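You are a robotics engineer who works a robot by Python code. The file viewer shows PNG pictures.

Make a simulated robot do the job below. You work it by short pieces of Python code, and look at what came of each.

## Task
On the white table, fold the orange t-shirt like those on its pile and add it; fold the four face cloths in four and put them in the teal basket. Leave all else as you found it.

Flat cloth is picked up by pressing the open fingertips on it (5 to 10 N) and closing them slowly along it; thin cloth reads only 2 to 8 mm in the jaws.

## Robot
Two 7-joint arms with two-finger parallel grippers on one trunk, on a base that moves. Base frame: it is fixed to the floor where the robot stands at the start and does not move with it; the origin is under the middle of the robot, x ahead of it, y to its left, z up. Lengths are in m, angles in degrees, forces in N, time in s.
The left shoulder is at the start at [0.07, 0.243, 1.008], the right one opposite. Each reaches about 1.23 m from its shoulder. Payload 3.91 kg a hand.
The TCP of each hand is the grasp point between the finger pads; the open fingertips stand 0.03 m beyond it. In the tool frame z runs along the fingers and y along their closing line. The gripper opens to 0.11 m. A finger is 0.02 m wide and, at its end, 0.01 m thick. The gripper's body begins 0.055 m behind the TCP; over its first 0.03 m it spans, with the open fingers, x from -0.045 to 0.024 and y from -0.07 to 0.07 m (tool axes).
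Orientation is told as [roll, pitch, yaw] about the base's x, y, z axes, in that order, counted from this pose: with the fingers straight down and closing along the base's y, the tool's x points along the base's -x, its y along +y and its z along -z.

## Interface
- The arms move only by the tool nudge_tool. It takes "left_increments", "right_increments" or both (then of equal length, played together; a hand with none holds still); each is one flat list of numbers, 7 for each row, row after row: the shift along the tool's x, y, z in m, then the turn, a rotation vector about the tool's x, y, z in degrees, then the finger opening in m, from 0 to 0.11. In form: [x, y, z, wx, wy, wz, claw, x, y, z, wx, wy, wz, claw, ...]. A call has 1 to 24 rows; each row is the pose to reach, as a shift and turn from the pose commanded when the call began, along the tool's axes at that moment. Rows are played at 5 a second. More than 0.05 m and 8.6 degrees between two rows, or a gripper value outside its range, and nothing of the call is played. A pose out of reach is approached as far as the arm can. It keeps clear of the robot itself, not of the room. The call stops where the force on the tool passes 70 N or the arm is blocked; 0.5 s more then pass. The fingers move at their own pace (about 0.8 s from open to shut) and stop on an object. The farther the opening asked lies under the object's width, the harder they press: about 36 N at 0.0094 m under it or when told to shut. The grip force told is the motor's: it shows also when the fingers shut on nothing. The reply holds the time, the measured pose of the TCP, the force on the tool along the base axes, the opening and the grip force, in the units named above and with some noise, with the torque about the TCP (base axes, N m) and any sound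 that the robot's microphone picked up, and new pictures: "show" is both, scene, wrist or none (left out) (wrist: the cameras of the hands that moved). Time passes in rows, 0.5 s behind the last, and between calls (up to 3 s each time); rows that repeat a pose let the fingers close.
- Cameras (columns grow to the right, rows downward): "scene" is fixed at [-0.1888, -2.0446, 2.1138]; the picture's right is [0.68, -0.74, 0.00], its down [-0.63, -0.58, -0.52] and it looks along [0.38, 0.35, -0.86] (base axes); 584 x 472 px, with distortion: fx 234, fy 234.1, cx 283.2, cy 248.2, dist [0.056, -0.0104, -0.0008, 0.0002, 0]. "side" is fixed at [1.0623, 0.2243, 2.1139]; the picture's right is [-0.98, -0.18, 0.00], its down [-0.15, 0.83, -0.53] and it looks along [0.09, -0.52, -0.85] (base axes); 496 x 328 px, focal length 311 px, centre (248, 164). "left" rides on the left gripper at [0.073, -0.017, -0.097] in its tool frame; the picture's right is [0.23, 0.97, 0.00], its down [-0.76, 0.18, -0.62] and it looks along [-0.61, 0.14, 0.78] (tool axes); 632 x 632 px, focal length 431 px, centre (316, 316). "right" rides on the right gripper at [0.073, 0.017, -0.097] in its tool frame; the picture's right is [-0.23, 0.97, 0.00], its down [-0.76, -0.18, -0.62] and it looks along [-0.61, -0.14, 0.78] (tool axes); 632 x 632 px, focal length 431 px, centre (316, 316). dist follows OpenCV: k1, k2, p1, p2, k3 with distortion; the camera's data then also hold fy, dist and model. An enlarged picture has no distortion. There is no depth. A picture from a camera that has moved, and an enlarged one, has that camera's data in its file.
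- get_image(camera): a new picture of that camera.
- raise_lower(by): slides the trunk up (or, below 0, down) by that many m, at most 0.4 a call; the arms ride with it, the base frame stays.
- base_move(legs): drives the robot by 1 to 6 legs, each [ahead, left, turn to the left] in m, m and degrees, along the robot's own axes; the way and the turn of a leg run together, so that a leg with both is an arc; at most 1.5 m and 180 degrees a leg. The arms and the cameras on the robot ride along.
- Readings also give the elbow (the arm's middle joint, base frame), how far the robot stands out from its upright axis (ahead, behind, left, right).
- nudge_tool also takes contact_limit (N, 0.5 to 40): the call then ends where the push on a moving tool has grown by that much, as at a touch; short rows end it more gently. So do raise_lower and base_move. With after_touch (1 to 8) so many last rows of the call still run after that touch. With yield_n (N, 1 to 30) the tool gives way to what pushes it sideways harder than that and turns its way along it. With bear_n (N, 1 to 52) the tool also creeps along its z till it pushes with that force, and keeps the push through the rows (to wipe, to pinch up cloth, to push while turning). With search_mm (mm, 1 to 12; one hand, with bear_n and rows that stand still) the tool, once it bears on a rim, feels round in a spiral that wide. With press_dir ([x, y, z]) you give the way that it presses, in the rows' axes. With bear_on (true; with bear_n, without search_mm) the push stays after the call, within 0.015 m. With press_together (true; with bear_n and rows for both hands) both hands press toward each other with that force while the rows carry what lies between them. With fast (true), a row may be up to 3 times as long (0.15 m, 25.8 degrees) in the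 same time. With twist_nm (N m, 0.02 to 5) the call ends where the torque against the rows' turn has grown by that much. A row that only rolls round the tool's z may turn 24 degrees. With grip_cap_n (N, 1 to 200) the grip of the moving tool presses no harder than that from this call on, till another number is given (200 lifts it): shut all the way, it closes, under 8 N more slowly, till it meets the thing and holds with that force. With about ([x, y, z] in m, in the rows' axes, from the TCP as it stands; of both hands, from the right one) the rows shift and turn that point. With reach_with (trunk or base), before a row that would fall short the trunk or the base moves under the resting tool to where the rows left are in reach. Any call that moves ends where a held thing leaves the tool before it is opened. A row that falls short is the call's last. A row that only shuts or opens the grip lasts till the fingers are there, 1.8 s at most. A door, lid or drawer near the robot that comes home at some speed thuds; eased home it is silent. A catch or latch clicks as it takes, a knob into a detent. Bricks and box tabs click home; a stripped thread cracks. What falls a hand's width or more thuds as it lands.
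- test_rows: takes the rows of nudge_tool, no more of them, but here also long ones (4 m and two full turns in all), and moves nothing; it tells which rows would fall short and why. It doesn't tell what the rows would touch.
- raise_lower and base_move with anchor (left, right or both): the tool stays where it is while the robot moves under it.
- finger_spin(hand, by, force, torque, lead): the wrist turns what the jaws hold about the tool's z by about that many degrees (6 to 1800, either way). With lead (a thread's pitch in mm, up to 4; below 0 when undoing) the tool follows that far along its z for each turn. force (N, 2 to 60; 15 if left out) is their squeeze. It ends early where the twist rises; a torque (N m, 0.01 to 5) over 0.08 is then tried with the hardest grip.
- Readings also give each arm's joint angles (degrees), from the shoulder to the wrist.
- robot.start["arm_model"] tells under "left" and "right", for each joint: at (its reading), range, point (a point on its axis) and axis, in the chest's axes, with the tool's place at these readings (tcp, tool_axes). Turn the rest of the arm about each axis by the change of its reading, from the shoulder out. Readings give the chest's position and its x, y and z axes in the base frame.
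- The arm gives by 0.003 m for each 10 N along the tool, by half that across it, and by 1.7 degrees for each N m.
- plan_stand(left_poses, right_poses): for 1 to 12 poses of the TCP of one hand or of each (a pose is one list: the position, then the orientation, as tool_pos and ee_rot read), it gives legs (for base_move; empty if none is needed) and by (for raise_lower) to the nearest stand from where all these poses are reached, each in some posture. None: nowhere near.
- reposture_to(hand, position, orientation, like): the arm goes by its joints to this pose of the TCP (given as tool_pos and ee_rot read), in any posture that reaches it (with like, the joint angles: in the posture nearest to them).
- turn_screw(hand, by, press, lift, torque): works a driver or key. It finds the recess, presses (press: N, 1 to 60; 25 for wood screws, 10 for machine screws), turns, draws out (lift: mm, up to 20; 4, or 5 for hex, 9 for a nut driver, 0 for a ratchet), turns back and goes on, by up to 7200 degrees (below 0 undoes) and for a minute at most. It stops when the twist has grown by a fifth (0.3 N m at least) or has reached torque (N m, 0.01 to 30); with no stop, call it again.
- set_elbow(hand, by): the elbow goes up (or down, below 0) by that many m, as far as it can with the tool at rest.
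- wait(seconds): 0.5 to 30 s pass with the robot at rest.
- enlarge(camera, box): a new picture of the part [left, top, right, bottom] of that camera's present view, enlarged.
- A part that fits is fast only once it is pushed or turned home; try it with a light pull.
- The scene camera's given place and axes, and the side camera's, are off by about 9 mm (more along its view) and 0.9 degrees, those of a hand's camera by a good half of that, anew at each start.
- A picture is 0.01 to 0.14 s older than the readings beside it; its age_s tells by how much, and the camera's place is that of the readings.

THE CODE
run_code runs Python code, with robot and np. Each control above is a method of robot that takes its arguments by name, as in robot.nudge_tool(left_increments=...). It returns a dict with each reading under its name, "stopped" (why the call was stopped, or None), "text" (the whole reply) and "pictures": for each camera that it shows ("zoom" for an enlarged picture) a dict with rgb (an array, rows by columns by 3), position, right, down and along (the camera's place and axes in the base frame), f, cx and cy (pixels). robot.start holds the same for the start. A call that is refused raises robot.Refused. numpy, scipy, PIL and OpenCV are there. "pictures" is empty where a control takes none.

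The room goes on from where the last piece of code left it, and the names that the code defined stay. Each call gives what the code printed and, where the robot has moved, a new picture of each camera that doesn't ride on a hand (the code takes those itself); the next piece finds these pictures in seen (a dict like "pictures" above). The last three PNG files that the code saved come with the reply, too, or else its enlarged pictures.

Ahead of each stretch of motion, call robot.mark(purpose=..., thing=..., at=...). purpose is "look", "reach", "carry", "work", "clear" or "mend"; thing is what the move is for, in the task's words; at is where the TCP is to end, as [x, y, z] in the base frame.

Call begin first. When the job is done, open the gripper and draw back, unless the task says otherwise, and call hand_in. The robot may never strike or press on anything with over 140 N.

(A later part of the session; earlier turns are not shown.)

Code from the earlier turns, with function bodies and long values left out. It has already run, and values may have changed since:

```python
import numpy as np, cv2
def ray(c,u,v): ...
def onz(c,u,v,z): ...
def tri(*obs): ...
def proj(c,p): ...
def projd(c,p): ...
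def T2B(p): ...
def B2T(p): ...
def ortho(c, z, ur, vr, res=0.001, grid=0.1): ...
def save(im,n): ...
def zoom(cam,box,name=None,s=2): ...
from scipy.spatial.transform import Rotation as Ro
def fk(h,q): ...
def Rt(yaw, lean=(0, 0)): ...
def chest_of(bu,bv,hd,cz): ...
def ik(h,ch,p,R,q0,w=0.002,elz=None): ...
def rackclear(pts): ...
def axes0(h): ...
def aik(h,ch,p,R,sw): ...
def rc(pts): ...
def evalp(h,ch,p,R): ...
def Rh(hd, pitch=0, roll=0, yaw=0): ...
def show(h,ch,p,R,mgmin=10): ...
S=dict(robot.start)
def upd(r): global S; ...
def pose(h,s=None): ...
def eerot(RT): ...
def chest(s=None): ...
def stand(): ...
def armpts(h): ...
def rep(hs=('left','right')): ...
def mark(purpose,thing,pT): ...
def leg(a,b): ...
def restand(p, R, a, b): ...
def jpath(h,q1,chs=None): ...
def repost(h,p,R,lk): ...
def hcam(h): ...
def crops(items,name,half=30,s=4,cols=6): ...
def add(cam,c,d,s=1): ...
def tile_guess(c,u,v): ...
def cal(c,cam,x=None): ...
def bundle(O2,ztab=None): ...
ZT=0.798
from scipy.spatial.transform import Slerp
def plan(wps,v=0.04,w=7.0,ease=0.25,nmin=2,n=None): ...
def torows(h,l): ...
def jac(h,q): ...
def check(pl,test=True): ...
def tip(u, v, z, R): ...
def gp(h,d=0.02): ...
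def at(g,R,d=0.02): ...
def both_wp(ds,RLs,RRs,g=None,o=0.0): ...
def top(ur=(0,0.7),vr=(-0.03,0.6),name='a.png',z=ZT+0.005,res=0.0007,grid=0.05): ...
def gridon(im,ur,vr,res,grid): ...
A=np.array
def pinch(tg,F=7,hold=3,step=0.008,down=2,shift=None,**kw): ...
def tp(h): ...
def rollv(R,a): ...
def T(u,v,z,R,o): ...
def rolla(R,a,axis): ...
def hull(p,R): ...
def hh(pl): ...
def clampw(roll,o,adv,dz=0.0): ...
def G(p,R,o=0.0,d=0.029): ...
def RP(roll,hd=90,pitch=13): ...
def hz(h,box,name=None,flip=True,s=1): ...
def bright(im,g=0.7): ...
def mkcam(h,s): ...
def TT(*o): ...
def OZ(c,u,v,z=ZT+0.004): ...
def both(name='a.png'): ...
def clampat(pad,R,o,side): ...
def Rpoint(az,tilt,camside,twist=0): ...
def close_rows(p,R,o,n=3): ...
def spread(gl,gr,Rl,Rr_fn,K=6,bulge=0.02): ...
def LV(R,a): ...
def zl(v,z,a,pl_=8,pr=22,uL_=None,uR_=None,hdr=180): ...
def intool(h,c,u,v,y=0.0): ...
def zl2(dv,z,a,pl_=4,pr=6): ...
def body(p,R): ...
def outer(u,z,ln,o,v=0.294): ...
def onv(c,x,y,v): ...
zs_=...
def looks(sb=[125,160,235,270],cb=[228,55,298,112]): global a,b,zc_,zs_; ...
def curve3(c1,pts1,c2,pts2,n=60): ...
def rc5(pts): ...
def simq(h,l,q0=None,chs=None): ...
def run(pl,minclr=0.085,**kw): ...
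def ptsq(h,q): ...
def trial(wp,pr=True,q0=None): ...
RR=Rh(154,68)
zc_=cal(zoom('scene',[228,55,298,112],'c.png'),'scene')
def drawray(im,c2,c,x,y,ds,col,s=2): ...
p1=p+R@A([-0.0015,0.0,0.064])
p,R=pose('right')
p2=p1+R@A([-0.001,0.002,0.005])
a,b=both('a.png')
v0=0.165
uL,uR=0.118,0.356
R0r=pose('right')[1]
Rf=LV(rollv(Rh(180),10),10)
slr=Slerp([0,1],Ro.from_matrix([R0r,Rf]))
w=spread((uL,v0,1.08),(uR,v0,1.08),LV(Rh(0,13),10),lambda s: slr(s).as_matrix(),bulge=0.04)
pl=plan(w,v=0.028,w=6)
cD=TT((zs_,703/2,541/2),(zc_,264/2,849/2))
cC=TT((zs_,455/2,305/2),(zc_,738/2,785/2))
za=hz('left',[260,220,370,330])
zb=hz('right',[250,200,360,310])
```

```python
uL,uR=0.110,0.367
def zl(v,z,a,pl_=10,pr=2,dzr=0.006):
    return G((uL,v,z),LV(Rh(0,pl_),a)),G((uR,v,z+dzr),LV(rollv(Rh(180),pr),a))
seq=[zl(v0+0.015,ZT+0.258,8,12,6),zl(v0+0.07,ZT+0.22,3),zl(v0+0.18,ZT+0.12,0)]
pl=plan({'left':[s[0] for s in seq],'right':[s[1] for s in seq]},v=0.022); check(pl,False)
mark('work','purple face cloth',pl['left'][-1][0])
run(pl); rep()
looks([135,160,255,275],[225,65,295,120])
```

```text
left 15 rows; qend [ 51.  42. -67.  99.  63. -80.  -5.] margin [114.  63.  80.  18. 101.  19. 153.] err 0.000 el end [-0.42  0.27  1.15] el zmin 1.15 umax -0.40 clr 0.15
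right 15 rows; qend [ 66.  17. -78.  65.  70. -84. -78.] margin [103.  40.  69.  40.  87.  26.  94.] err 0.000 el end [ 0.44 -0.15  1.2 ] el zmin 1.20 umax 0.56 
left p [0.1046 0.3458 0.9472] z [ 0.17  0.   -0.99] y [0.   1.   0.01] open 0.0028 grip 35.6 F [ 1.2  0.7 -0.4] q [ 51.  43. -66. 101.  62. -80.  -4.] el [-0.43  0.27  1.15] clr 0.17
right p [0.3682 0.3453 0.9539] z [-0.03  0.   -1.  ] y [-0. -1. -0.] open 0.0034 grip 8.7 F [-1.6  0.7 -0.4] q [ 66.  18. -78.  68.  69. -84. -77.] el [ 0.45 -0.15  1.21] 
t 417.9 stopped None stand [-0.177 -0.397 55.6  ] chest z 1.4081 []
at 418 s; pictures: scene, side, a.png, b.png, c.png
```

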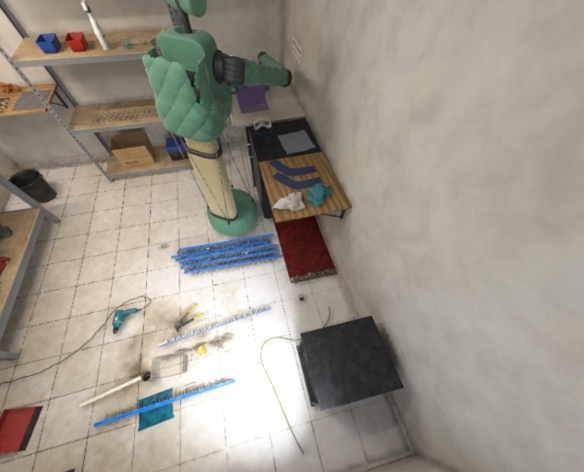

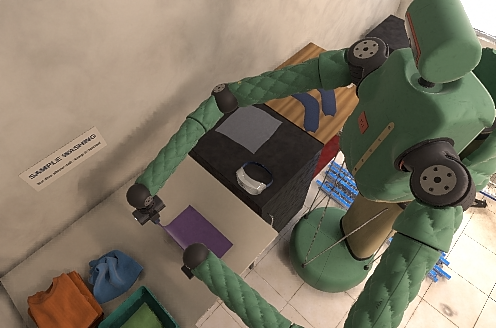

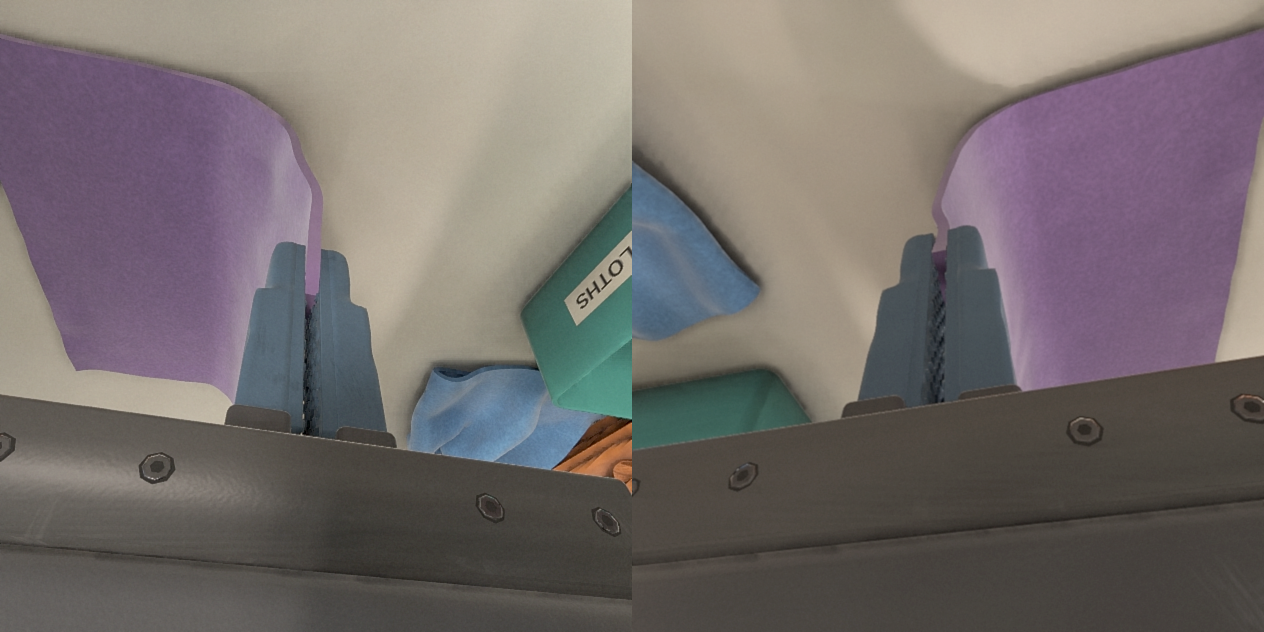

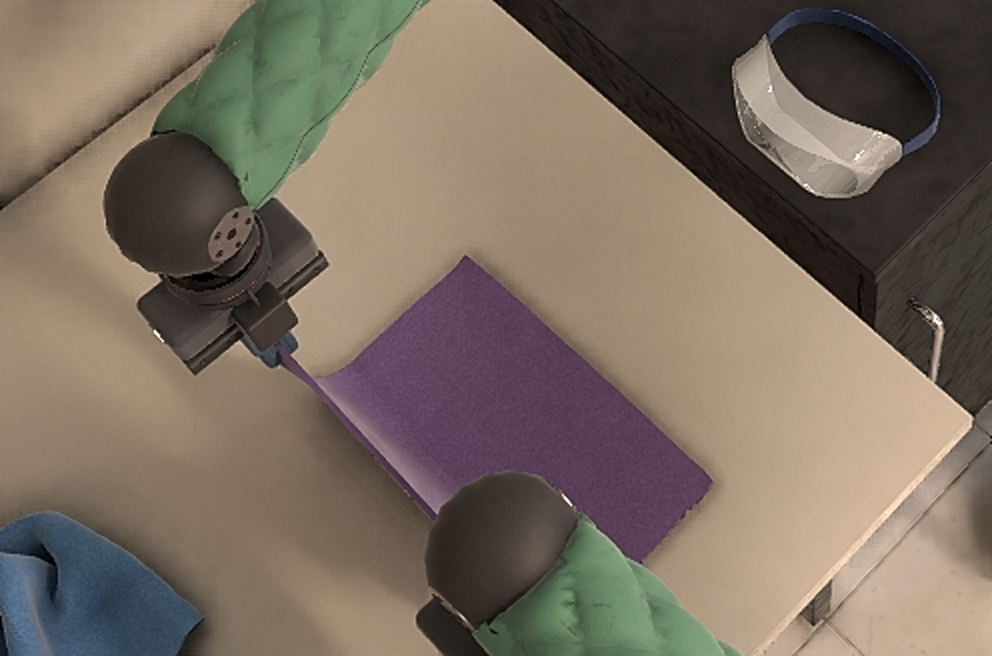

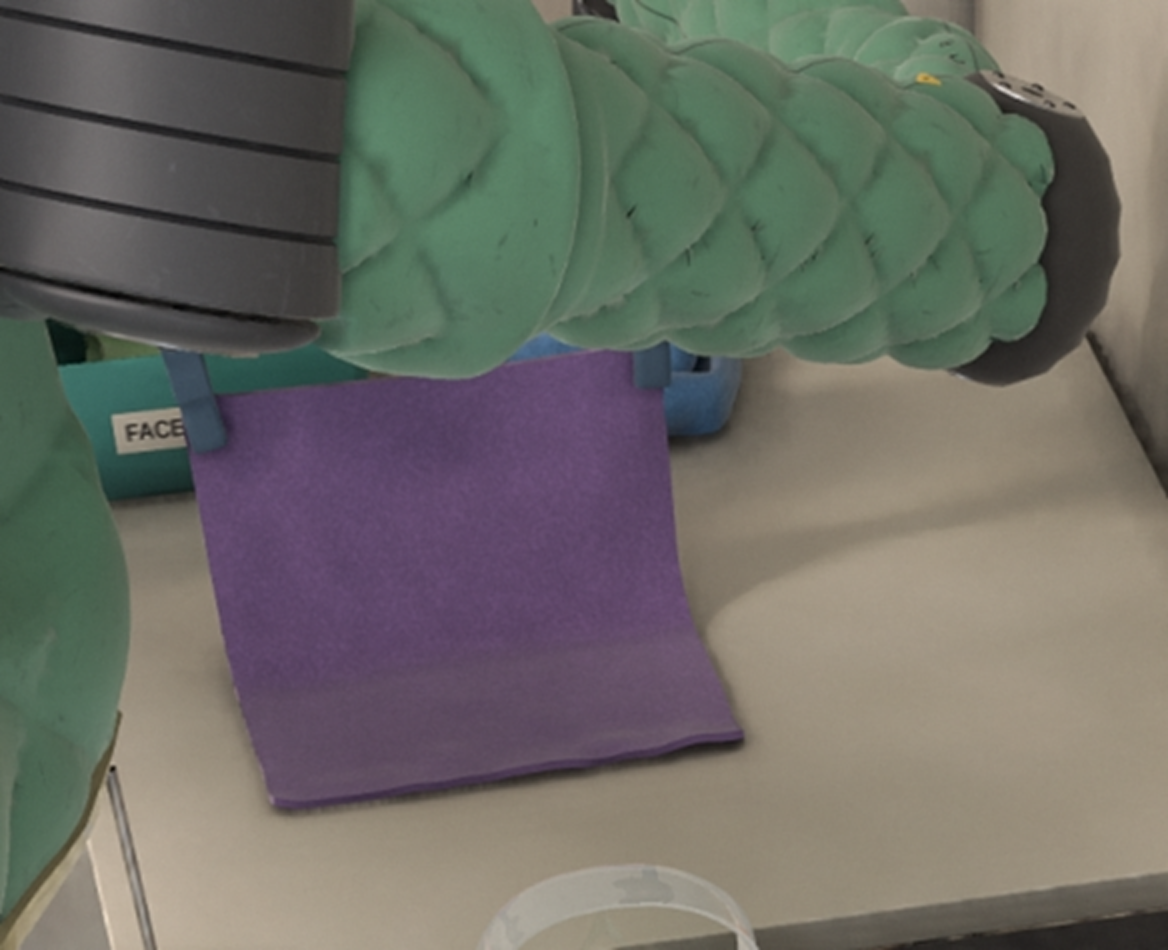

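```python
cD=OZ(zs_,712/2,482/2,ZT+0.004); cC=OZ(zs_,466/2,255/2,ZT+0.004); print(cD,cC,np.linalg.norm(cD-cC),TT((zs_,712/2,482/2),(zc_,274/2,803/2)),TT((zs_,466/2,255/2),(zc_,744/2,733/2),(a,77,369)))
def foldback(cD,cC,dL,dR,xL,xR,pl_=9,pr=0):
    ax=A([cC[0]-cD[0],cC[1]-cD[1],0]); ax/=np.linalg.norm(ax); yaw=np.degrees(np.arctan2(ax[1],ax[0])); nv=A([-ax[1],ax[0],0]); Rz=Ro.from_euler('z',yaw,degrees=True).as_matrix()
    L=[];Rr=[]
    for dv,z,a_ in [(0.10,0.098,15),(0.04,0.06,32),(0.0,0.025,42)]:
        L.append(G(A([cD[0],cD[1],ZT+z])+ax*xL+nv*(dv+dL),Rz@LV(Rh(0,pl_),a_))); Rr.append(G(A([cC[0],cC[1],ZT+z])-ax*xR+nv*(dv+dR),Rz@LV(rollv(Rh(180),pr),a_)))
    return plan({'left':L,'right':Rr},v=0.022,w=6)
m=(cD+cC)/2; hw=np.linalg.norm(cD-cC)/2
pl=foldback(cD,cC,0.024,0.017,hw-0.127+0.002,hw-0.127-0.002); check(pl,False)
print([round(np.linalg.norm((l[0]+l[1][:,2]*.029)-(r_[0]+r_[1][:,2]*.029)),4) for l,r_ in zip(pl['left'],pl['right'])])
mark('work','purple face cloth',pl['left'][-1][0])
run(pl); rep()
looks([145,180,255,280],[225,70,295,125])
```

```text
[0.1089 0.173  0.802 ] [0.3867 0.1819 0.802 ] 0.27794253003094 (array([0.1066, 0.1736, 0.8051]), [0.0013, 0.0013]) (array([0.3836, 0.1833, 0.806 ]), [0.0012, 0.0007, 0.0007])
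left 12 rows; qend [ 44.  33. -87. 111.   4. -93.  23.] margin [110.  56.  60.  32. 104.  22. 149.] err 0.000 el end [-0.37  0.23  1.07] el zmin 1.07 umax -0.37 clr 0.16
right 12 rows; qend [ 44.  42. -74.  97.  36. -39. -63.] margin [104.  42.  69.  47.  95.  32.  94.] err 0.000 el end [ 0.51 -0.42  1.11] el zmin 1.11 umax 0.51 
[np.float64(0.2571), np.float64(0.256), np.float64(0.2547), np.float64(0.2541), np.float64(0.254), np.float64(0.254), np.float64(0.2541), np.float64(0.2541), np.float64(0.2541), np.float64(0.2541), np.float64(0.2541), np.float64(0.2541)]
left p [0.1188 0.1785 0.8448] z [ 0.14  0.67 -0.73] y [-0.03  0.74  0.67] open 0.0028 grip 35.6 F [-0.3  1.2  0.1] q [ 44.  34. -87. 112.   4. -93.  24.] el [-0.37  0.22  1.07] clr 0.25
right p [0.3766 0.1792 0.8438] z [-0.03  0.67 -0.74] y [ 0.02 -0.74 -0.67] open 0.0034 grip 8.5 F [-0.6  0.8 -0.1] q [ 44.  42. -73.  98.  36. -39. -62.] el [ 0.51 -0.42  1.11] 
t 421.5 stopped None stand [-0.177 -0.397 55.6  ] chest z 1.4079 []
at 422 s; pictures: scene, side, a.png, b.png, c.png
```

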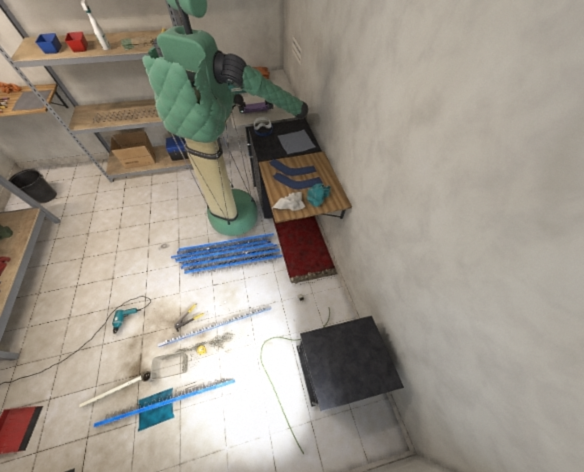

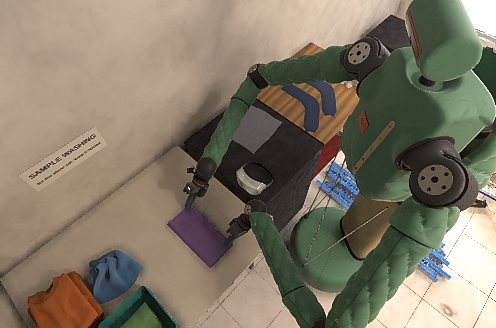

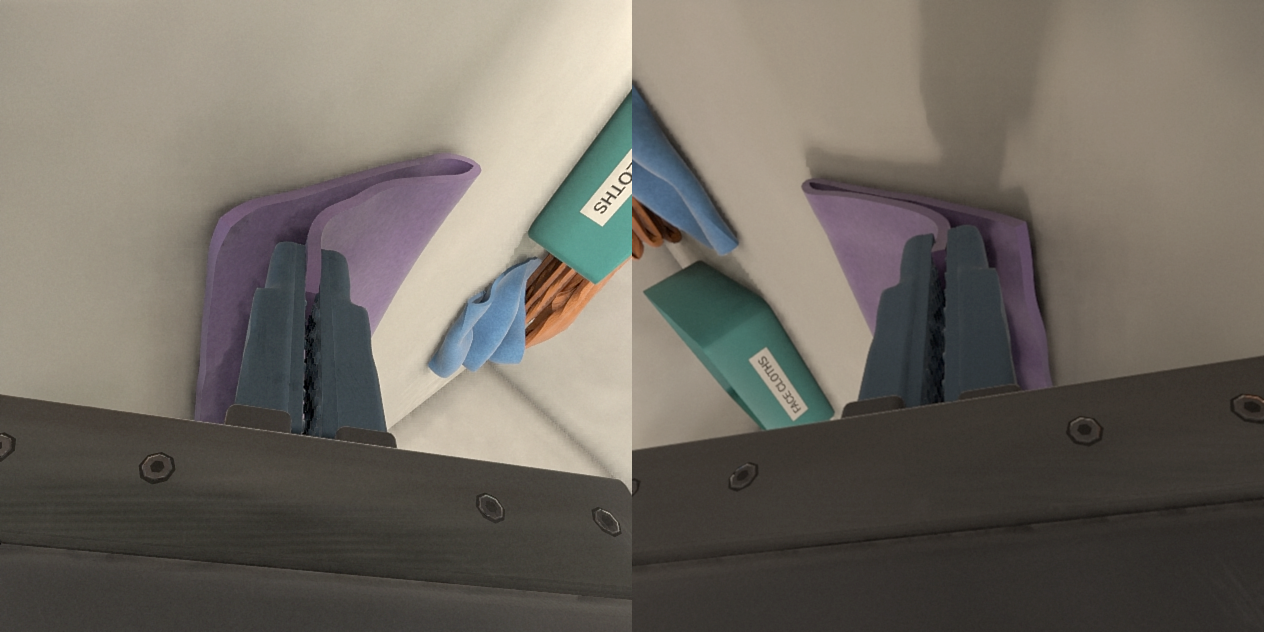

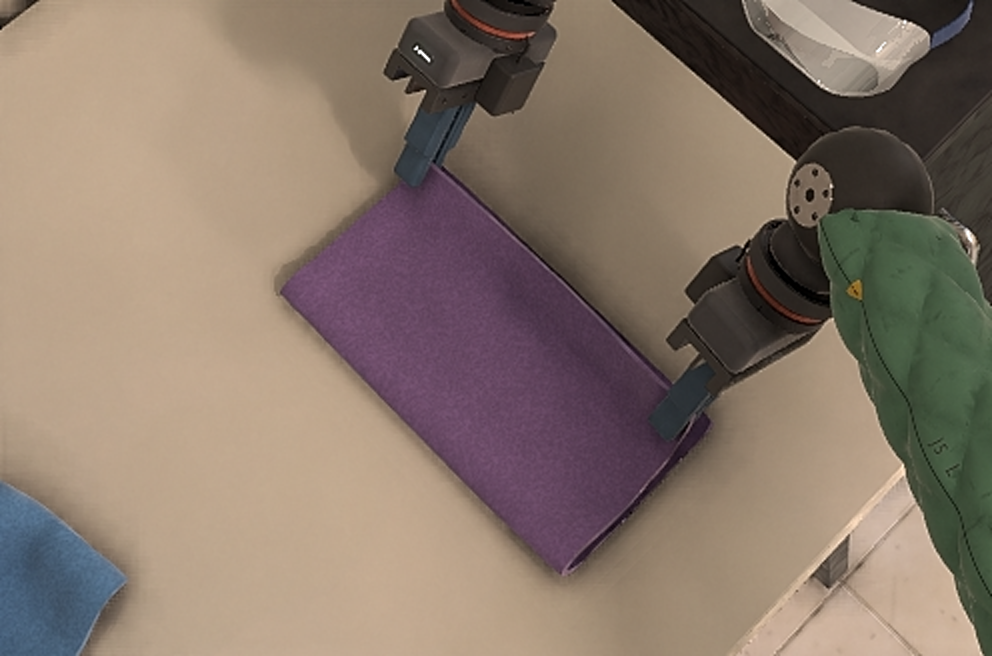

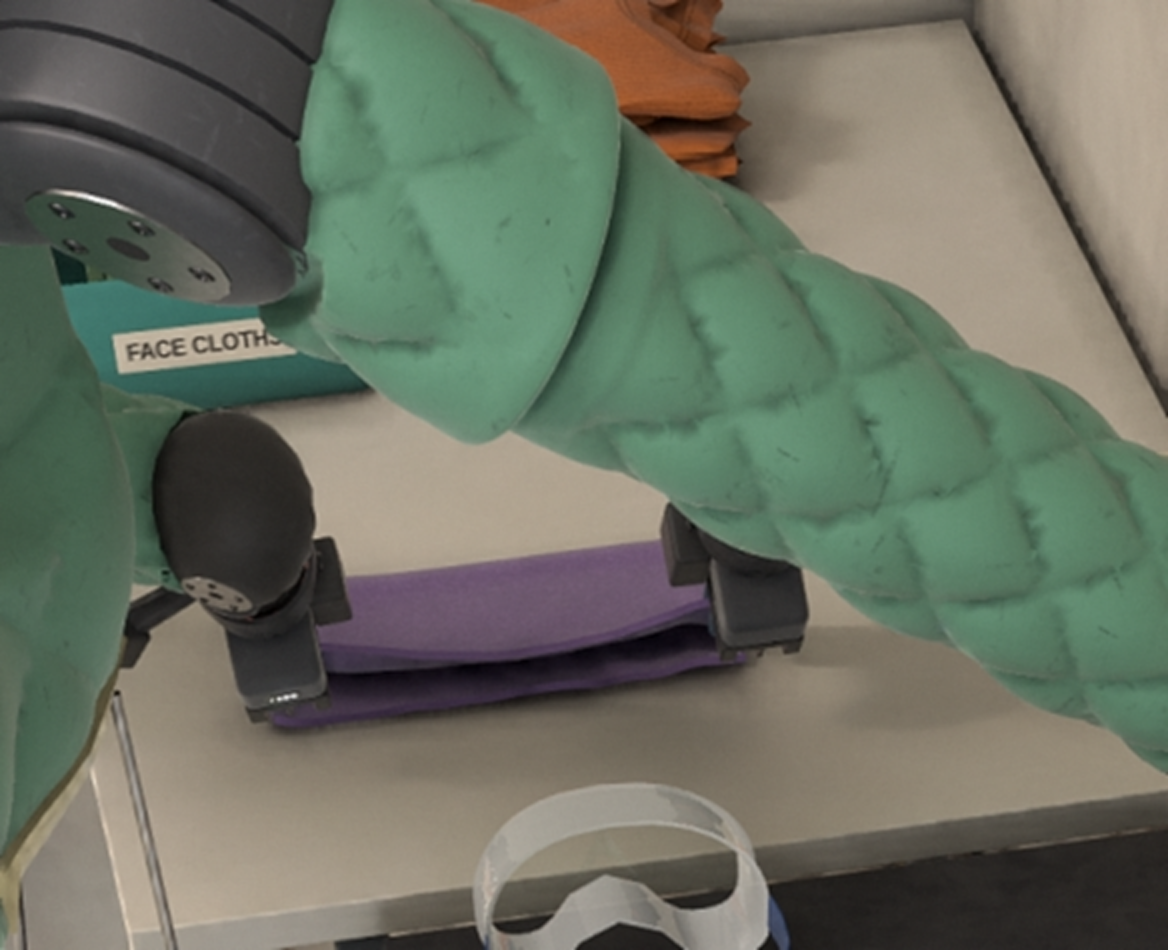

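```python
def release1(pl,endR,endL=(-0.125,0.24,0.89),RendL=None):
    pL,RL=pl['left'][-1][:2]; pR,RR=pl['right'][-1][:2]; gL=pL+RL[:,2]*0.029; gR=pR+RR[:,2]*0.029
    w={'left':[(pL,RL,0.016),(pL-RL[:,2]*0.012,RL,0.018),(pL-RL[:,2]*0.045,RL,0.022),G(gL+A([-0.10,-0.03,0.065]),LV(Rh(0,18),22),0.05),G(endL,LV(Rh(0,28),5) if RendL is None else RendL,0.08)],
       'right':[(pR,RR,0.016),(pR-RR[:,2]*0.012,RR,0.018),(pR-RR[:,2]*0.045,RR,0.022),G(gR+A([-0.012,-0.004,0.05]),LV(Rh(140),20),0.045),G(endR,Rh(91),0.058)]}
    return plan(w,v=0.035,w=7.5)
pl=release1(pl,(0.346,0.25,0.85)); check(pl,False); print(hh(pl).min())
mark('clear','purple face cloth',pl['right'][-1][0])
run(pl); rep()
a,b=both('a.png'); t_=top((0.03,0.45),(0.10,0.40),'b.png',z=ZT+0.008,res=0.0005)
```

```text
left 19 rows; qend [ 41.  74. -78. 125.  51. -41.   3.] margin [106.  56.  60.  15. 113.  18. 148.] err 0.000 el end [-0.69  0.19  1.28] el zmin 1.07 umax -0.37 clr 0.24
right 19 rows; qend [ 48.  21. -60.  79.  49. -92.  11.] margin [110.  44.  73.  41. 115.  23. 109.] err 0.000 el end [ 0.42 -0.25  1.07] el zmin 1.07 umax 0.52 
0.134
left p [-0.1384  0.2375  0.9153] z [ 0.47  0.08 -0.88] y [-0.    1.    0.09] open 0.0784 grip 0.0 F [-0.1  1.  -0.4] q [ 40.  75. -76. 126.  50. -42.   4.] el [-0.69  0.19  1.27] clr 0.25
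right p [0.3458 0.2503 0.8791] z [ 0. -0. -1.] y [-1.   -0.02 -0.  ] open 0.0583 grip 0.0 F [-0.6  0.7  0. ] q [ 48.  22. -60.  80.  49. -93.  11.] el [ 0.42 -0.25  1.08] 
t 426.7 stopped None stand [-0.177 -0.397 55.6  ] chest z 1.4087 []
at 427 s; pictures: scene, side, a.png, b.png
```

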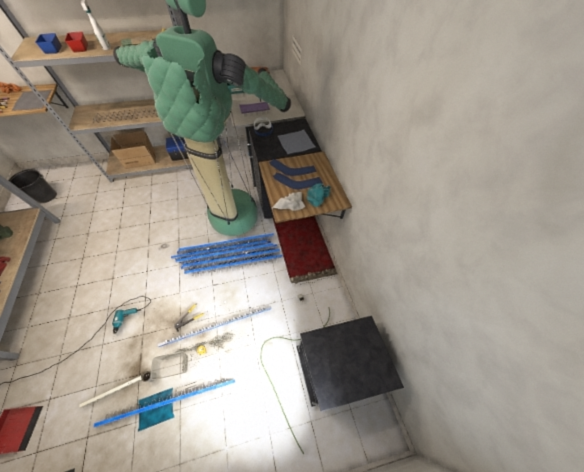

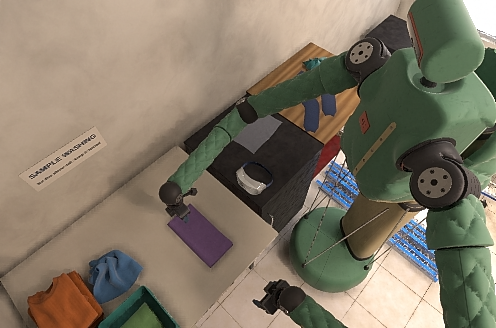

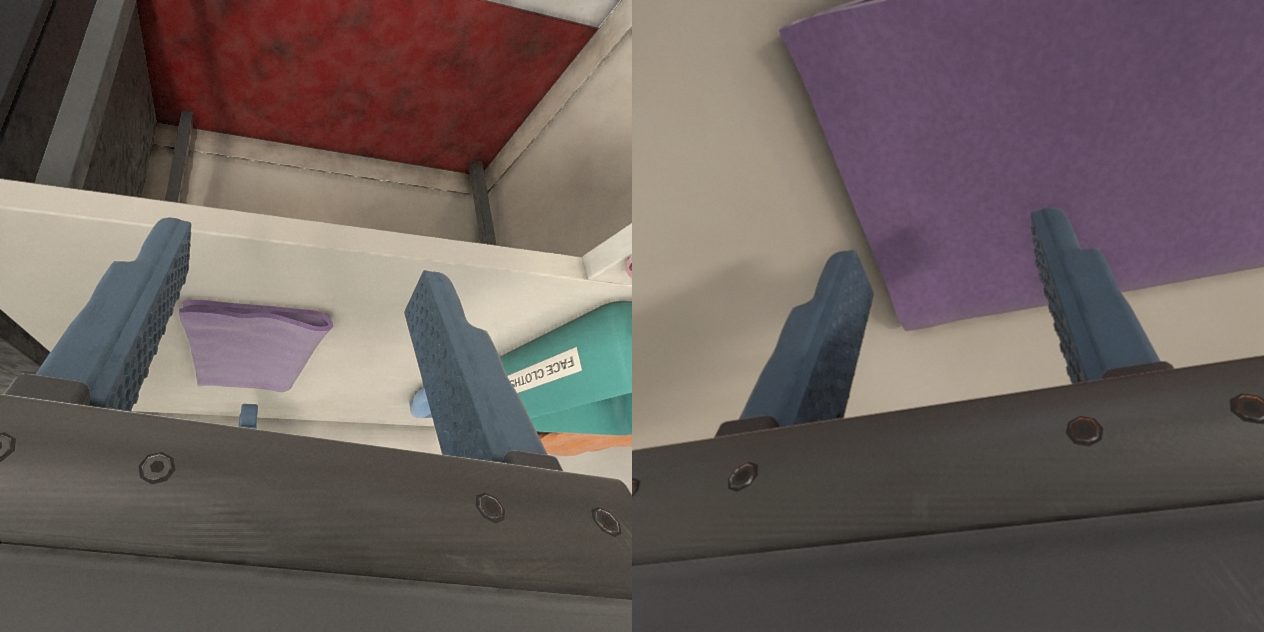

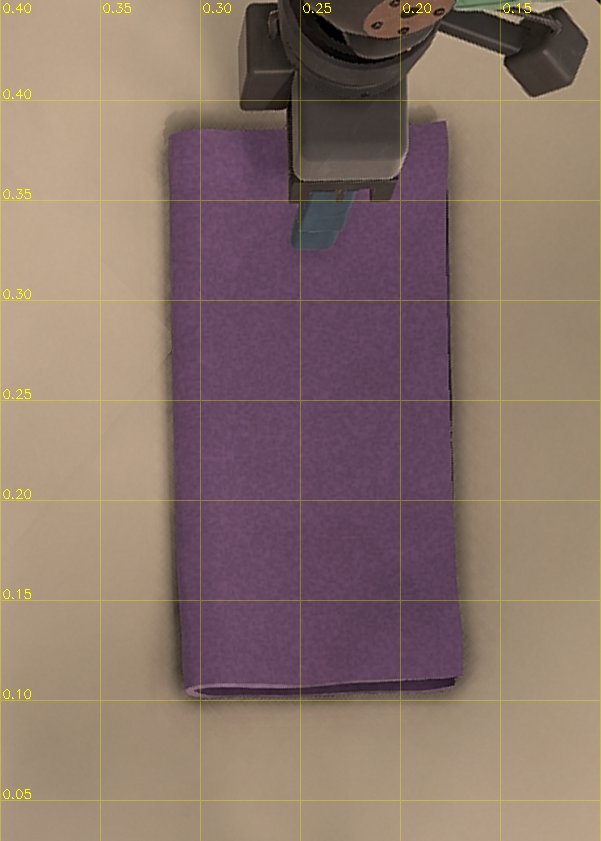

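```python
def fold2a(Pf,Pn,name):
    global AX2,YAW2,PN2
    ax=A([Pf[0]-Pn[0],Pf[1]-Pn[1],0.]); Ln=np.linalg.norm(ax); ax/=Ln; yaw=np.degrees(np.arctan2(ax[1],ax[0])); AX2,YAW2,PN2=ax,yaw,A([Pn[0],Pn[1],ZT])
    R=Rh(90+yaw); c=A([Pf[0],Pf[1],0])-ax*0.040; pp=tip(c[0],c[1],ZT+0.010,R)
    mark('reach',name,pp)
    r=pinch({'right':(pp,R)},F=8,down=3,shift={'right':-0.026*ax}); rep(['right'])
def RF(ln,pt=0): return Ro.from_euler('z',YAW2,degrees=True).as_matrix()@rollv(Rh(90,pt),-ln)
def W2(s,z): return PN2+AX2*s+A([0,0,z])
def fold2b(name):
    w={'right':[G(W2(0.199,0.035),RF(-3)),G(W2(0.166,0.066),RF(0)),G(W2(0.126,0.078),RF(10,1)),G(W2(0.094,0.064),RF(21,2.5)),G(W2(0.068,0.038),RF(31,4))]}
    pl=plan(w,v=0.018,w=5); check(pl,False); assert hh(pl).min()>0.06
    mark('work',name,pl['right'][-1][0]); run(pl); rep(['right']); return pl
fold2a((0.3865,0.247),(0.106,0.240),'purple face cloth')
if S['right_opening']>0.008: pl=fold2b('purple face cloth')
looks([160,190,250,270],[225,83,275,123])
```

```text
right p [0.3213 0.2457 0.8363] z [ 0.01  0.   -1.  ] y [-1.   -0.03 -0.01] open 0.0096 grip 36.1 F [ 1.7 -0.6  8.5] q [ 45.  20. -61.  79.  47. -90.  12.] el [ 0.4  -0.25  1.06] 
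t 429.9 stopped None stand [-0.177 -0.397 55.6  ] chest z 1.4087 []
right 15 rows; qend [  48.   12.  -79.   88.   21. -104.   32.] margin [111.  35.  68.  54. 114.  11. 140.] err 0.000 el end [ 0.35 -0.19  1.06] el zmin 1.06 umax 0.40 
right p [0.1582 0.2388 0.8581] z [ 0.51  0.08 -0.86] y [-0.86 -0.02 -0.51] open 0.0087 grip 34.8 F [ 0.2 -0.2 -1. ] q [  48.   12.  -79.   89.   21. -105.   33.] el [ 0.35 -0.19  1.05] 
t 433.5 stopped None stand [-0.177 -0.397 55.6  ] chest z 1.4082 []
at 434 s; pictures: scene, side, a.png, b.png, c.png
```

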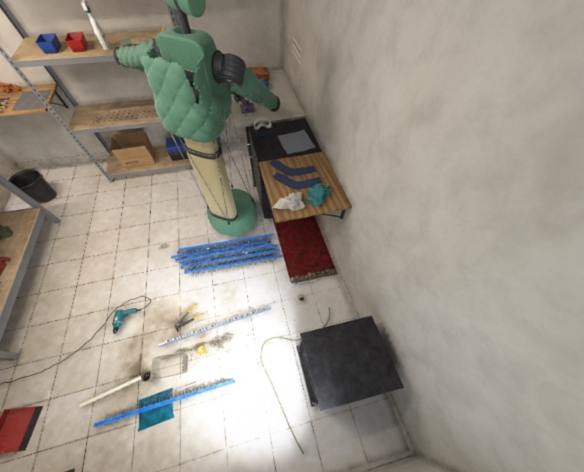

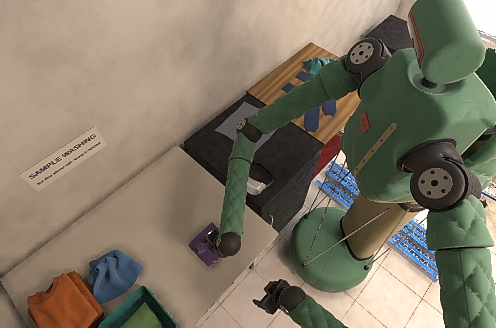

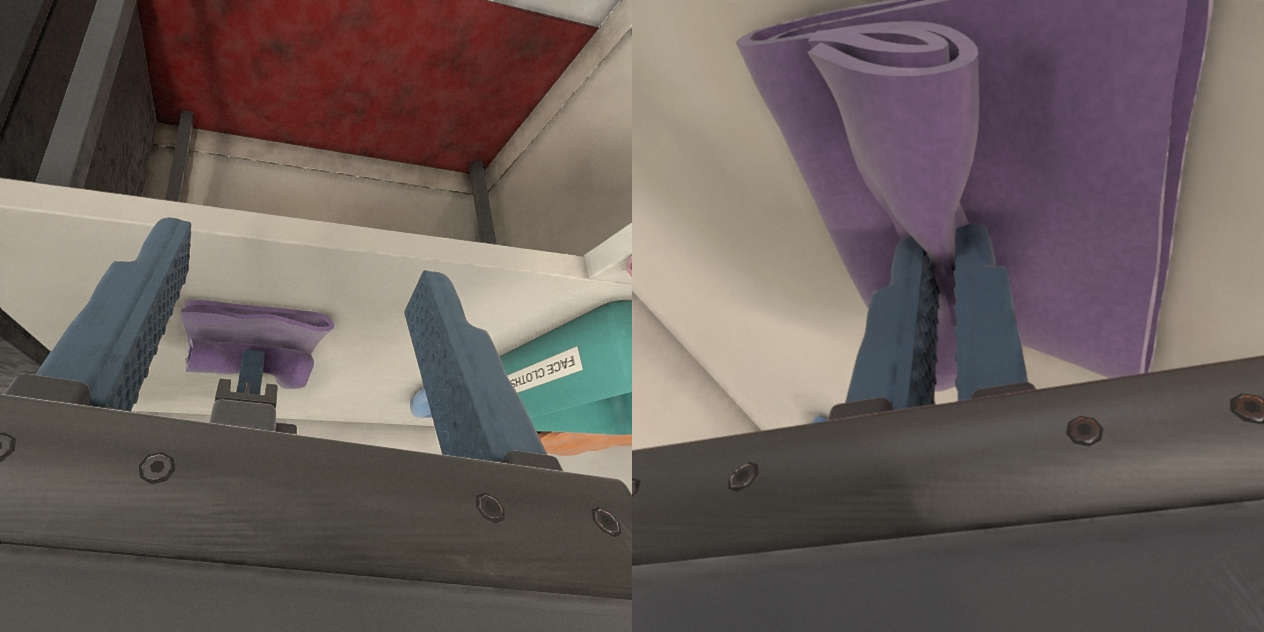

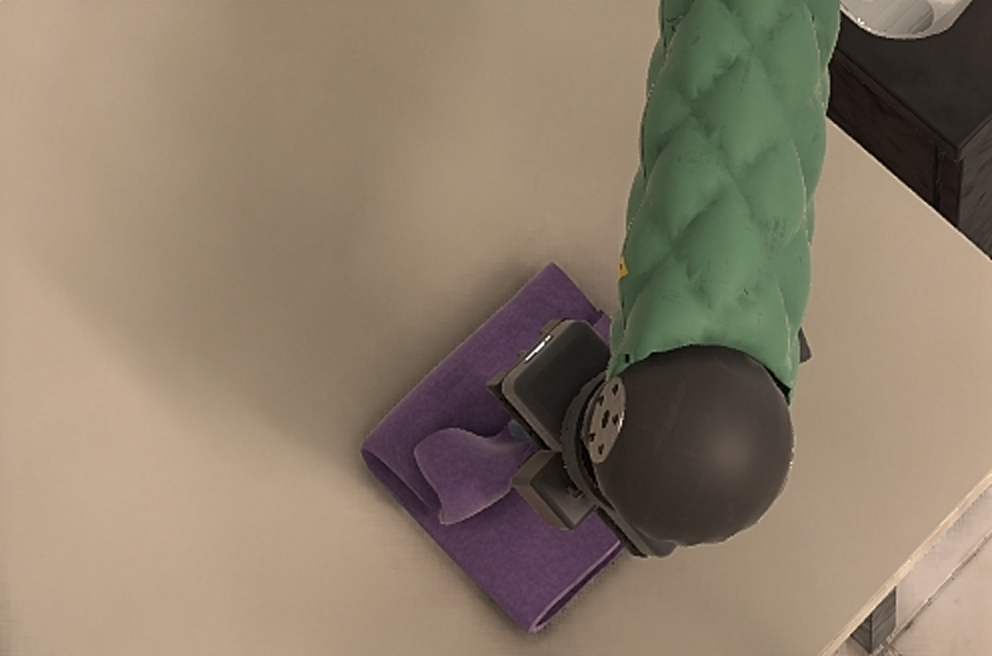

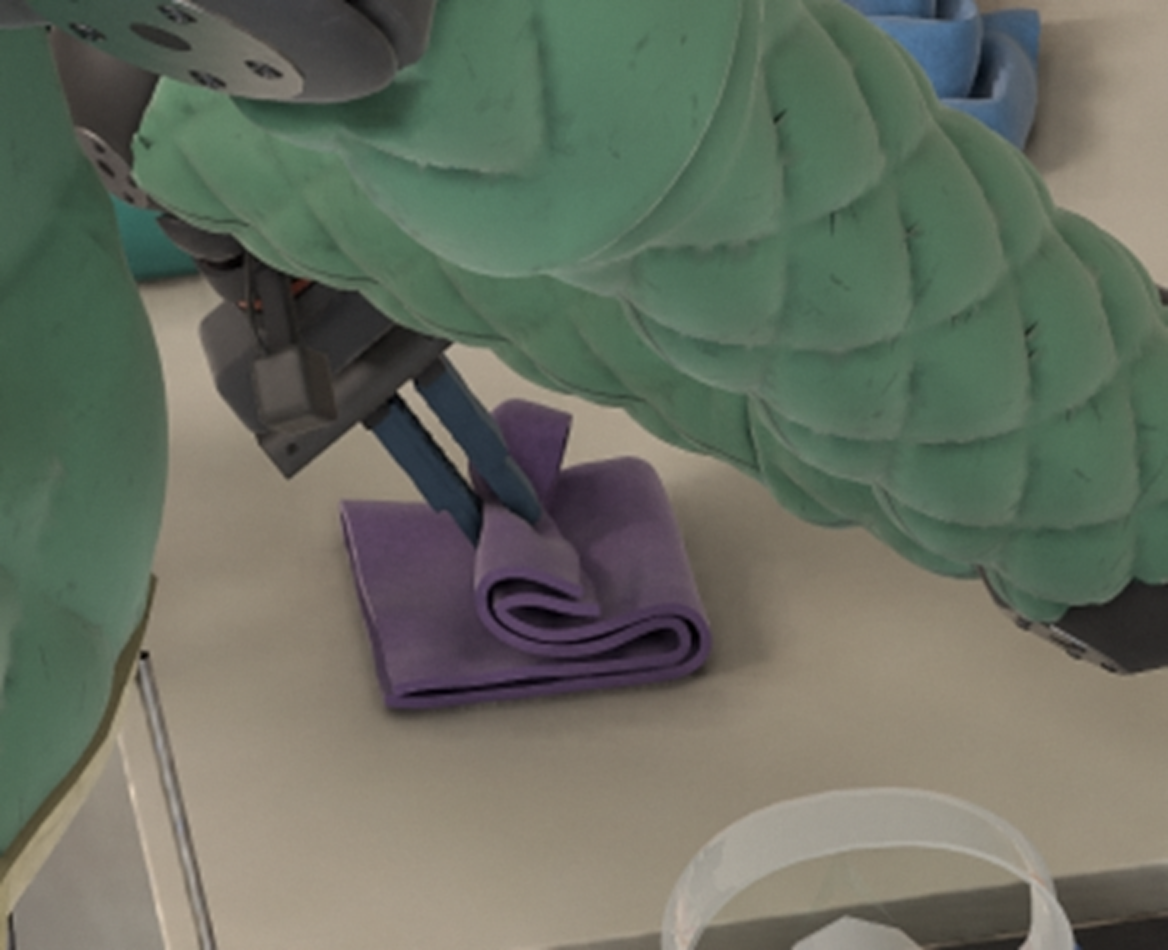

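```python
print(OZ(zs_,553/2,263/2,ZT+0.016),OZ(zs_,362/2,448/2,ZT+0.016),OZ(zs_,533/2,632/2,ZT+0.008))
def fold2c(pl,name):
    p,R=pl['right'][-1][:2]; yo=R[:,1]*np.sign(R[0,1])
    def outer(s,z,ln,o):
        R=RF(ln,4); y=R[:,1]*np.sign(R[0,1]); return G(W2(s,z)-y*o/2,R,o)
    w={'right':[(p+yo*0.010,R,0.034),(p+yo*0.021,R,0.062),outer(0.116,0.045,14,0.075),outer(0.110,0.031,3,0.085),outer(0.074,0.030,3,0.085),outer(0.039,0.034,3,0.085),outer(0.022,0.06,3,0.085)]}
    pl=plan(w,v=0.015,w=6); check(pl,False); assert hh(pl).min()>0.06
    mark('work',name,pl['right'][-1][0]); run(pl); rep(['right']); return pl
pl=fold2c(pl,'purple face cloth')
looks([160,190,250,270],[225,83,275,123])
```

```text
[0.245  0.1696 0.814 ] [0.2402 0.3076 0.814 ] [0.1086 0.3073 0.806 ]
right 17 rows; qend [ 42.  11. -67.  92.  39. -97.  31.] margin [108.  34.  68.  52. 124.  11. 140.] err 0.000 el end [ 0.33 -0.21  1.02] el zmin 1.02 umax 0.36 
right p [0.0843 0.2373 0.884 ] z [ 0.05  0.07 -1.  ] y [-1.   -0.03 -0.05] open 0.0853 grip 0.1 F [-0.1  0.4 -0.6] q [ 42.  11. -67.  93.  38. -98.  31.] el [ 0.32 -0.21  1.02] 
t 437.4 stopped None stand [-0.177 -0.397 55.6  ] chest z 1.409 []
at 437 s; pictures: scene, side, a.png, b.png, c.png
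```

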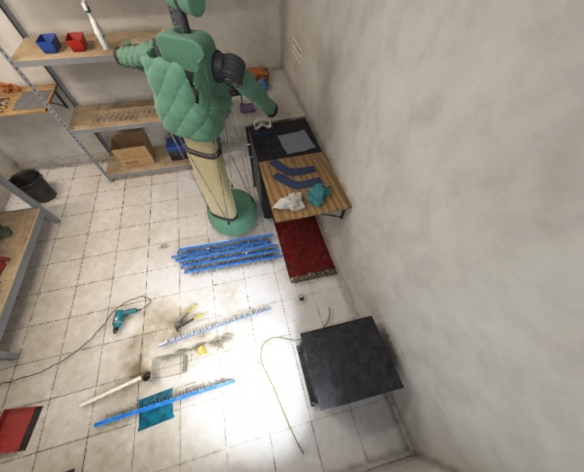

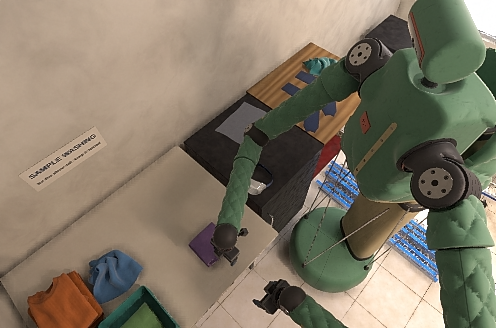

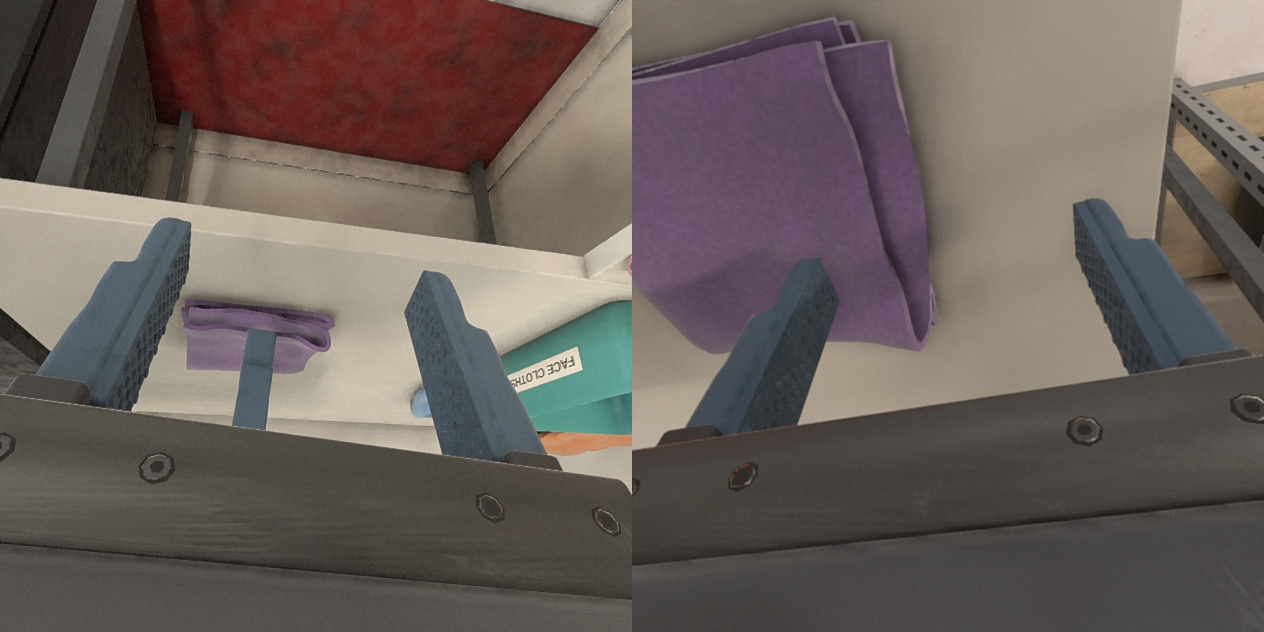

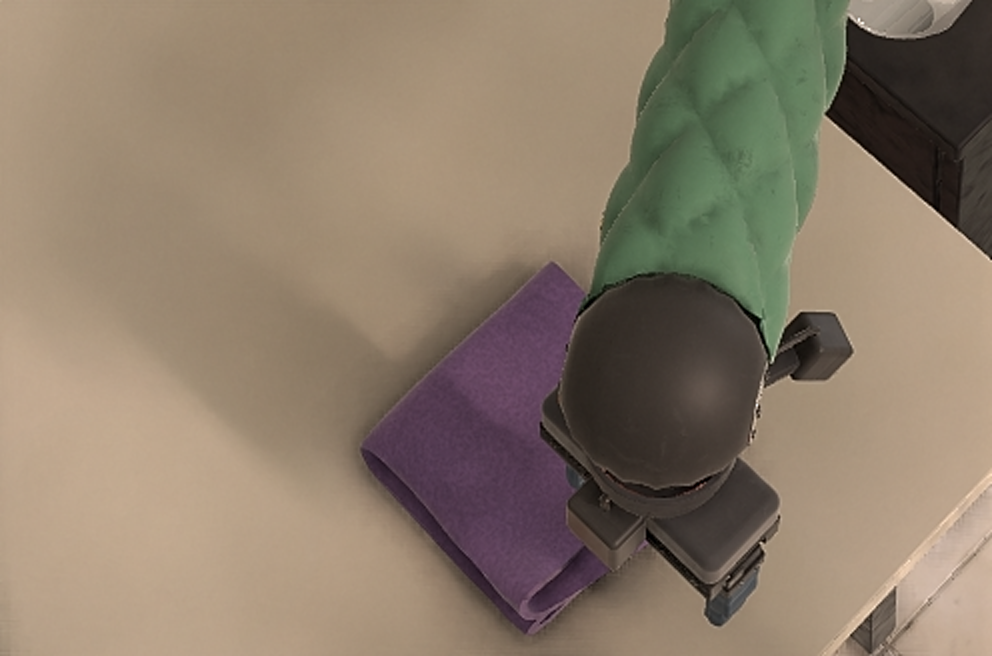

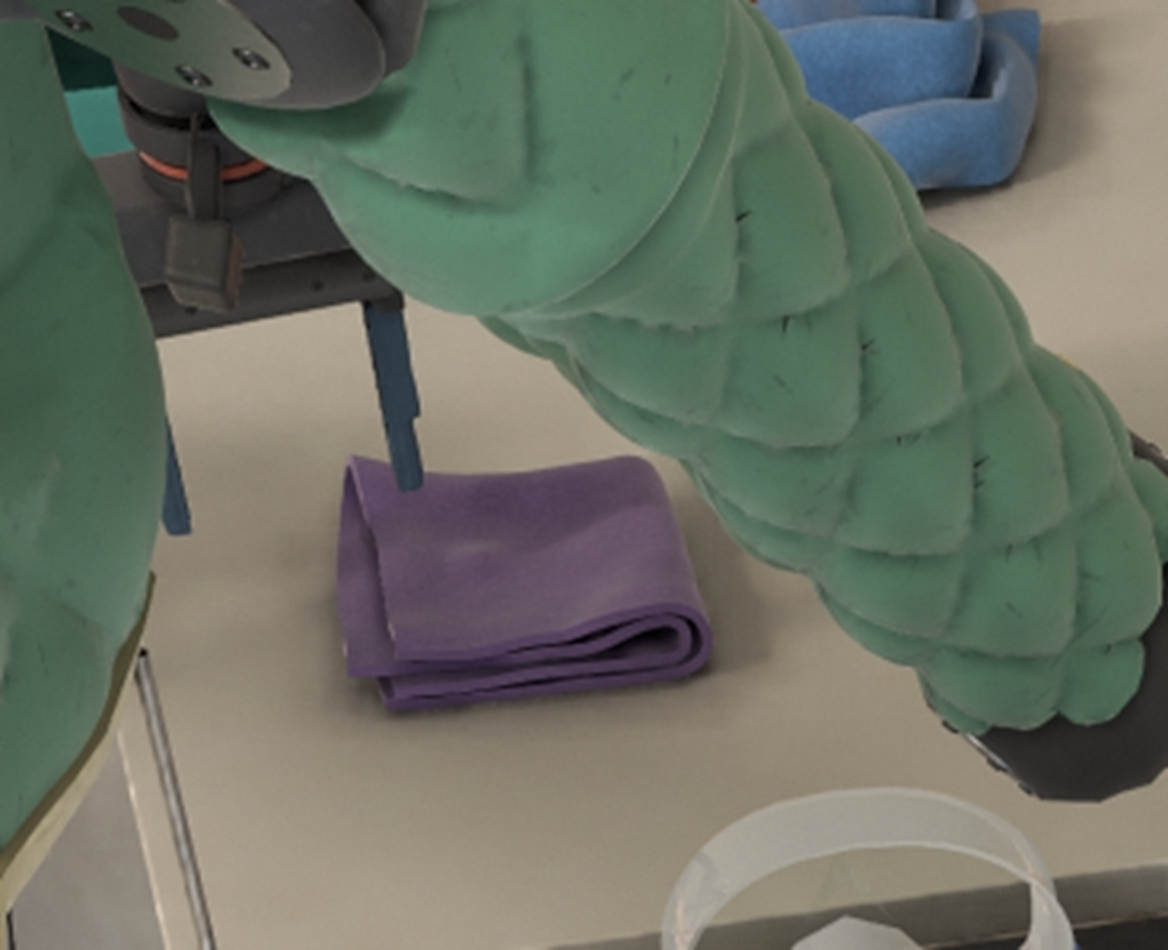

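```python
def basket_path(c,zf,sg,hd0,start,hd1=90):
    """sg=+1: open edges on the -u side (drag +u); zf: final fingertip height"""
    R=Rh(hd1); cu,cv=c; zc=max(0.962,zf+0.11)
    return [G((start[0]+0.002,start[1]+0.006,ZT+0.05),Rh(hd0)),G((start[0]+0.006,start[1]+0.04,ZT+0.11),Rh(hd0+(hd1-hd0)*0.12)),
            G((0.18,0.42,zc-0.007),rollv(Rh(hd0+(hd1-hd0)*0.55),3*sg)),G((0.17,0.55,zc),rollv(Rh(hd0+(hd1-hd0)*0.92),6*sg)),
            G((cu-0.017*sg+(0.02 if sg<0 else 0),cv-0.005,zc-0.02),rollv(R,10*sg)),G((cu-0.035*sg,cv,zf+0.05),rollv(R,10*sg)),G((cu-0.019*sg,cv,zf+0.028),rollv(R,4*sg)),G((cu+0.003*sg,cv,zf+0.016),rollv(R,-2*sg)),G((cu,cv,zf),R)]
c0=(0.175,0.241)
wl=[G((-0.11,0.24,0.895),Rh(-5,26),0.08),G((0.0,0.24,0.895),Rh(-40,12),0.08),G((0.135,0.24,0.88),Rh(-78,3),0.08),G((c0[0],c0[1],0.86),Rh(-88.5),0.08)]
wr=[G((0.17,0.235,0.89),Rh(88,3),0.075),G((0.33,0.24,0.90),Rh(88,3),0.06),G((0.44,0.27,0.90),Rh(85,8),0.05),G((0.46,0.29,0.90),Rh(85,10),0.05)]
pl=plan({'left':wl,'right':wr},v=0.04,w=7.5); check(pl); print(hh(pl).min())
pl2=plan({'left':wl+[G((c0[0],c0[1],0.815),Rh(-88.5),0.08)]+basket_path((0.096,0.622),0.843,-1,-88.5,c0)},v=0.028,w=7); check(pl2,False)
print(simq('left',pl2['left'])[2].round(2))
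```

```text
left 18 rows; qend [ 64.  32. -91.  95.  66. -78. -78.] margin [106.  55.  56.  19.  93.  36.  94.] err 0.000 el end [-0.31  0.3   1.2 ] el zmin 1.20 umax -0.31 clr 0.16
right 18 rows; qend [ 50.  23. -53.  73.  50. -84.   7.] margin [108.  34.  81.  51. 114.  17. 142.] err 0.000 el end [ 0.44 -0.25  1.11] el zmin 1.03 umax 0.44 
every row is in reach
0.131
left 61 rows; qend [ 61.  26. -67.  44.  65. -78.  50.] margin [105.  49.  55.  19.  93.  30.  93.] err 0.000 el end [-0.26  0.29  1.18] el zmin 1.18 umax -0.26 clr 0.09
[0.24 0.24 0.23 0.22 0.22 0.21 0.21 0.2  0.2  0.19 0.18 0.18 0.17 0.17 0.16 0.16 0.16 0.16 0.17 0.17 0.18 0.18 0.17 0.17 0.17 0.16 0.16 0.16 0.15 0.15 0.15
 0.15 0.14 0.14 0.14 0.13 0.13 0.13 0.13 0.12 0.12 0.12 0.12 0.12 0.12 0.11 0.11 0.11 0.1  0.09 0.09 0.09 0.09 0.09 0.1  0.1  0.11 0.1  0.11 0.11 0.11]
at 437 s; pictures: scene, side
```

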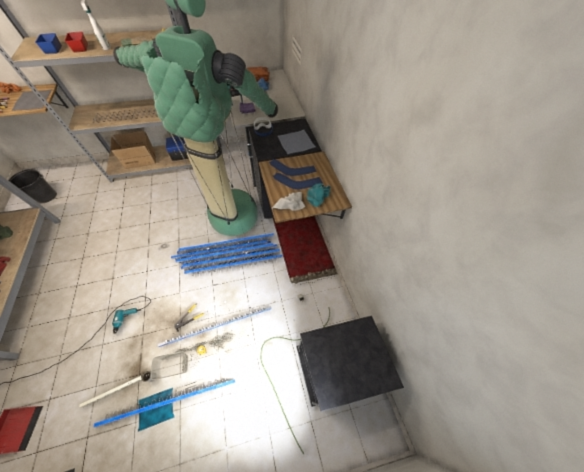

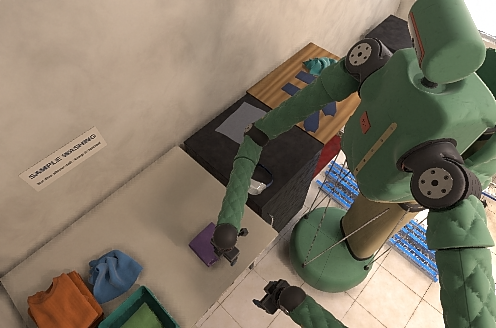

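```python
mark('reach','purple face cloth',pl['left'][-1][0])
run(pl)
r=upd(robot.set_elbow(hand='left',by=-0.15)); rep(); print(rc5(armpts('left')),[l for l in r['text'].split('\n') if 'leant' in l])
a,b=both('a.png'); zs_=cal(zoom('side',[80,235,160,315],'b.png'),'side')
```

```text
left p [0.1759 0.2394 0.8896] z [ 0. -0. -1.] y [1.   0.03 0.  ] open 0.0784 grip 0.0 F [ 0.1  0.6 -0.1] q [ 43.  28. -62.  98.  50. -95. -88.] el [-0.33  0.22  1.06] clr 0.25
right p [0.4607 0.2845 0.9289] z [ 0.01  0.18 -0.98] y [-1.    0.08  0.  ] open 0.0502 grip 0.0 F [-0.4  0.4 -0.2] q [ 50.  24. -54.  76.  49. -85.   8.] el [ 0.45 -0.25  1.1 ] 
t 443.3 stopped None stand [-0.177 -0.397 55.6  ] chest z 1.408 []
0.23860189385995528 []
at 443 s; pictures: scene, side, a.png, b.png
```

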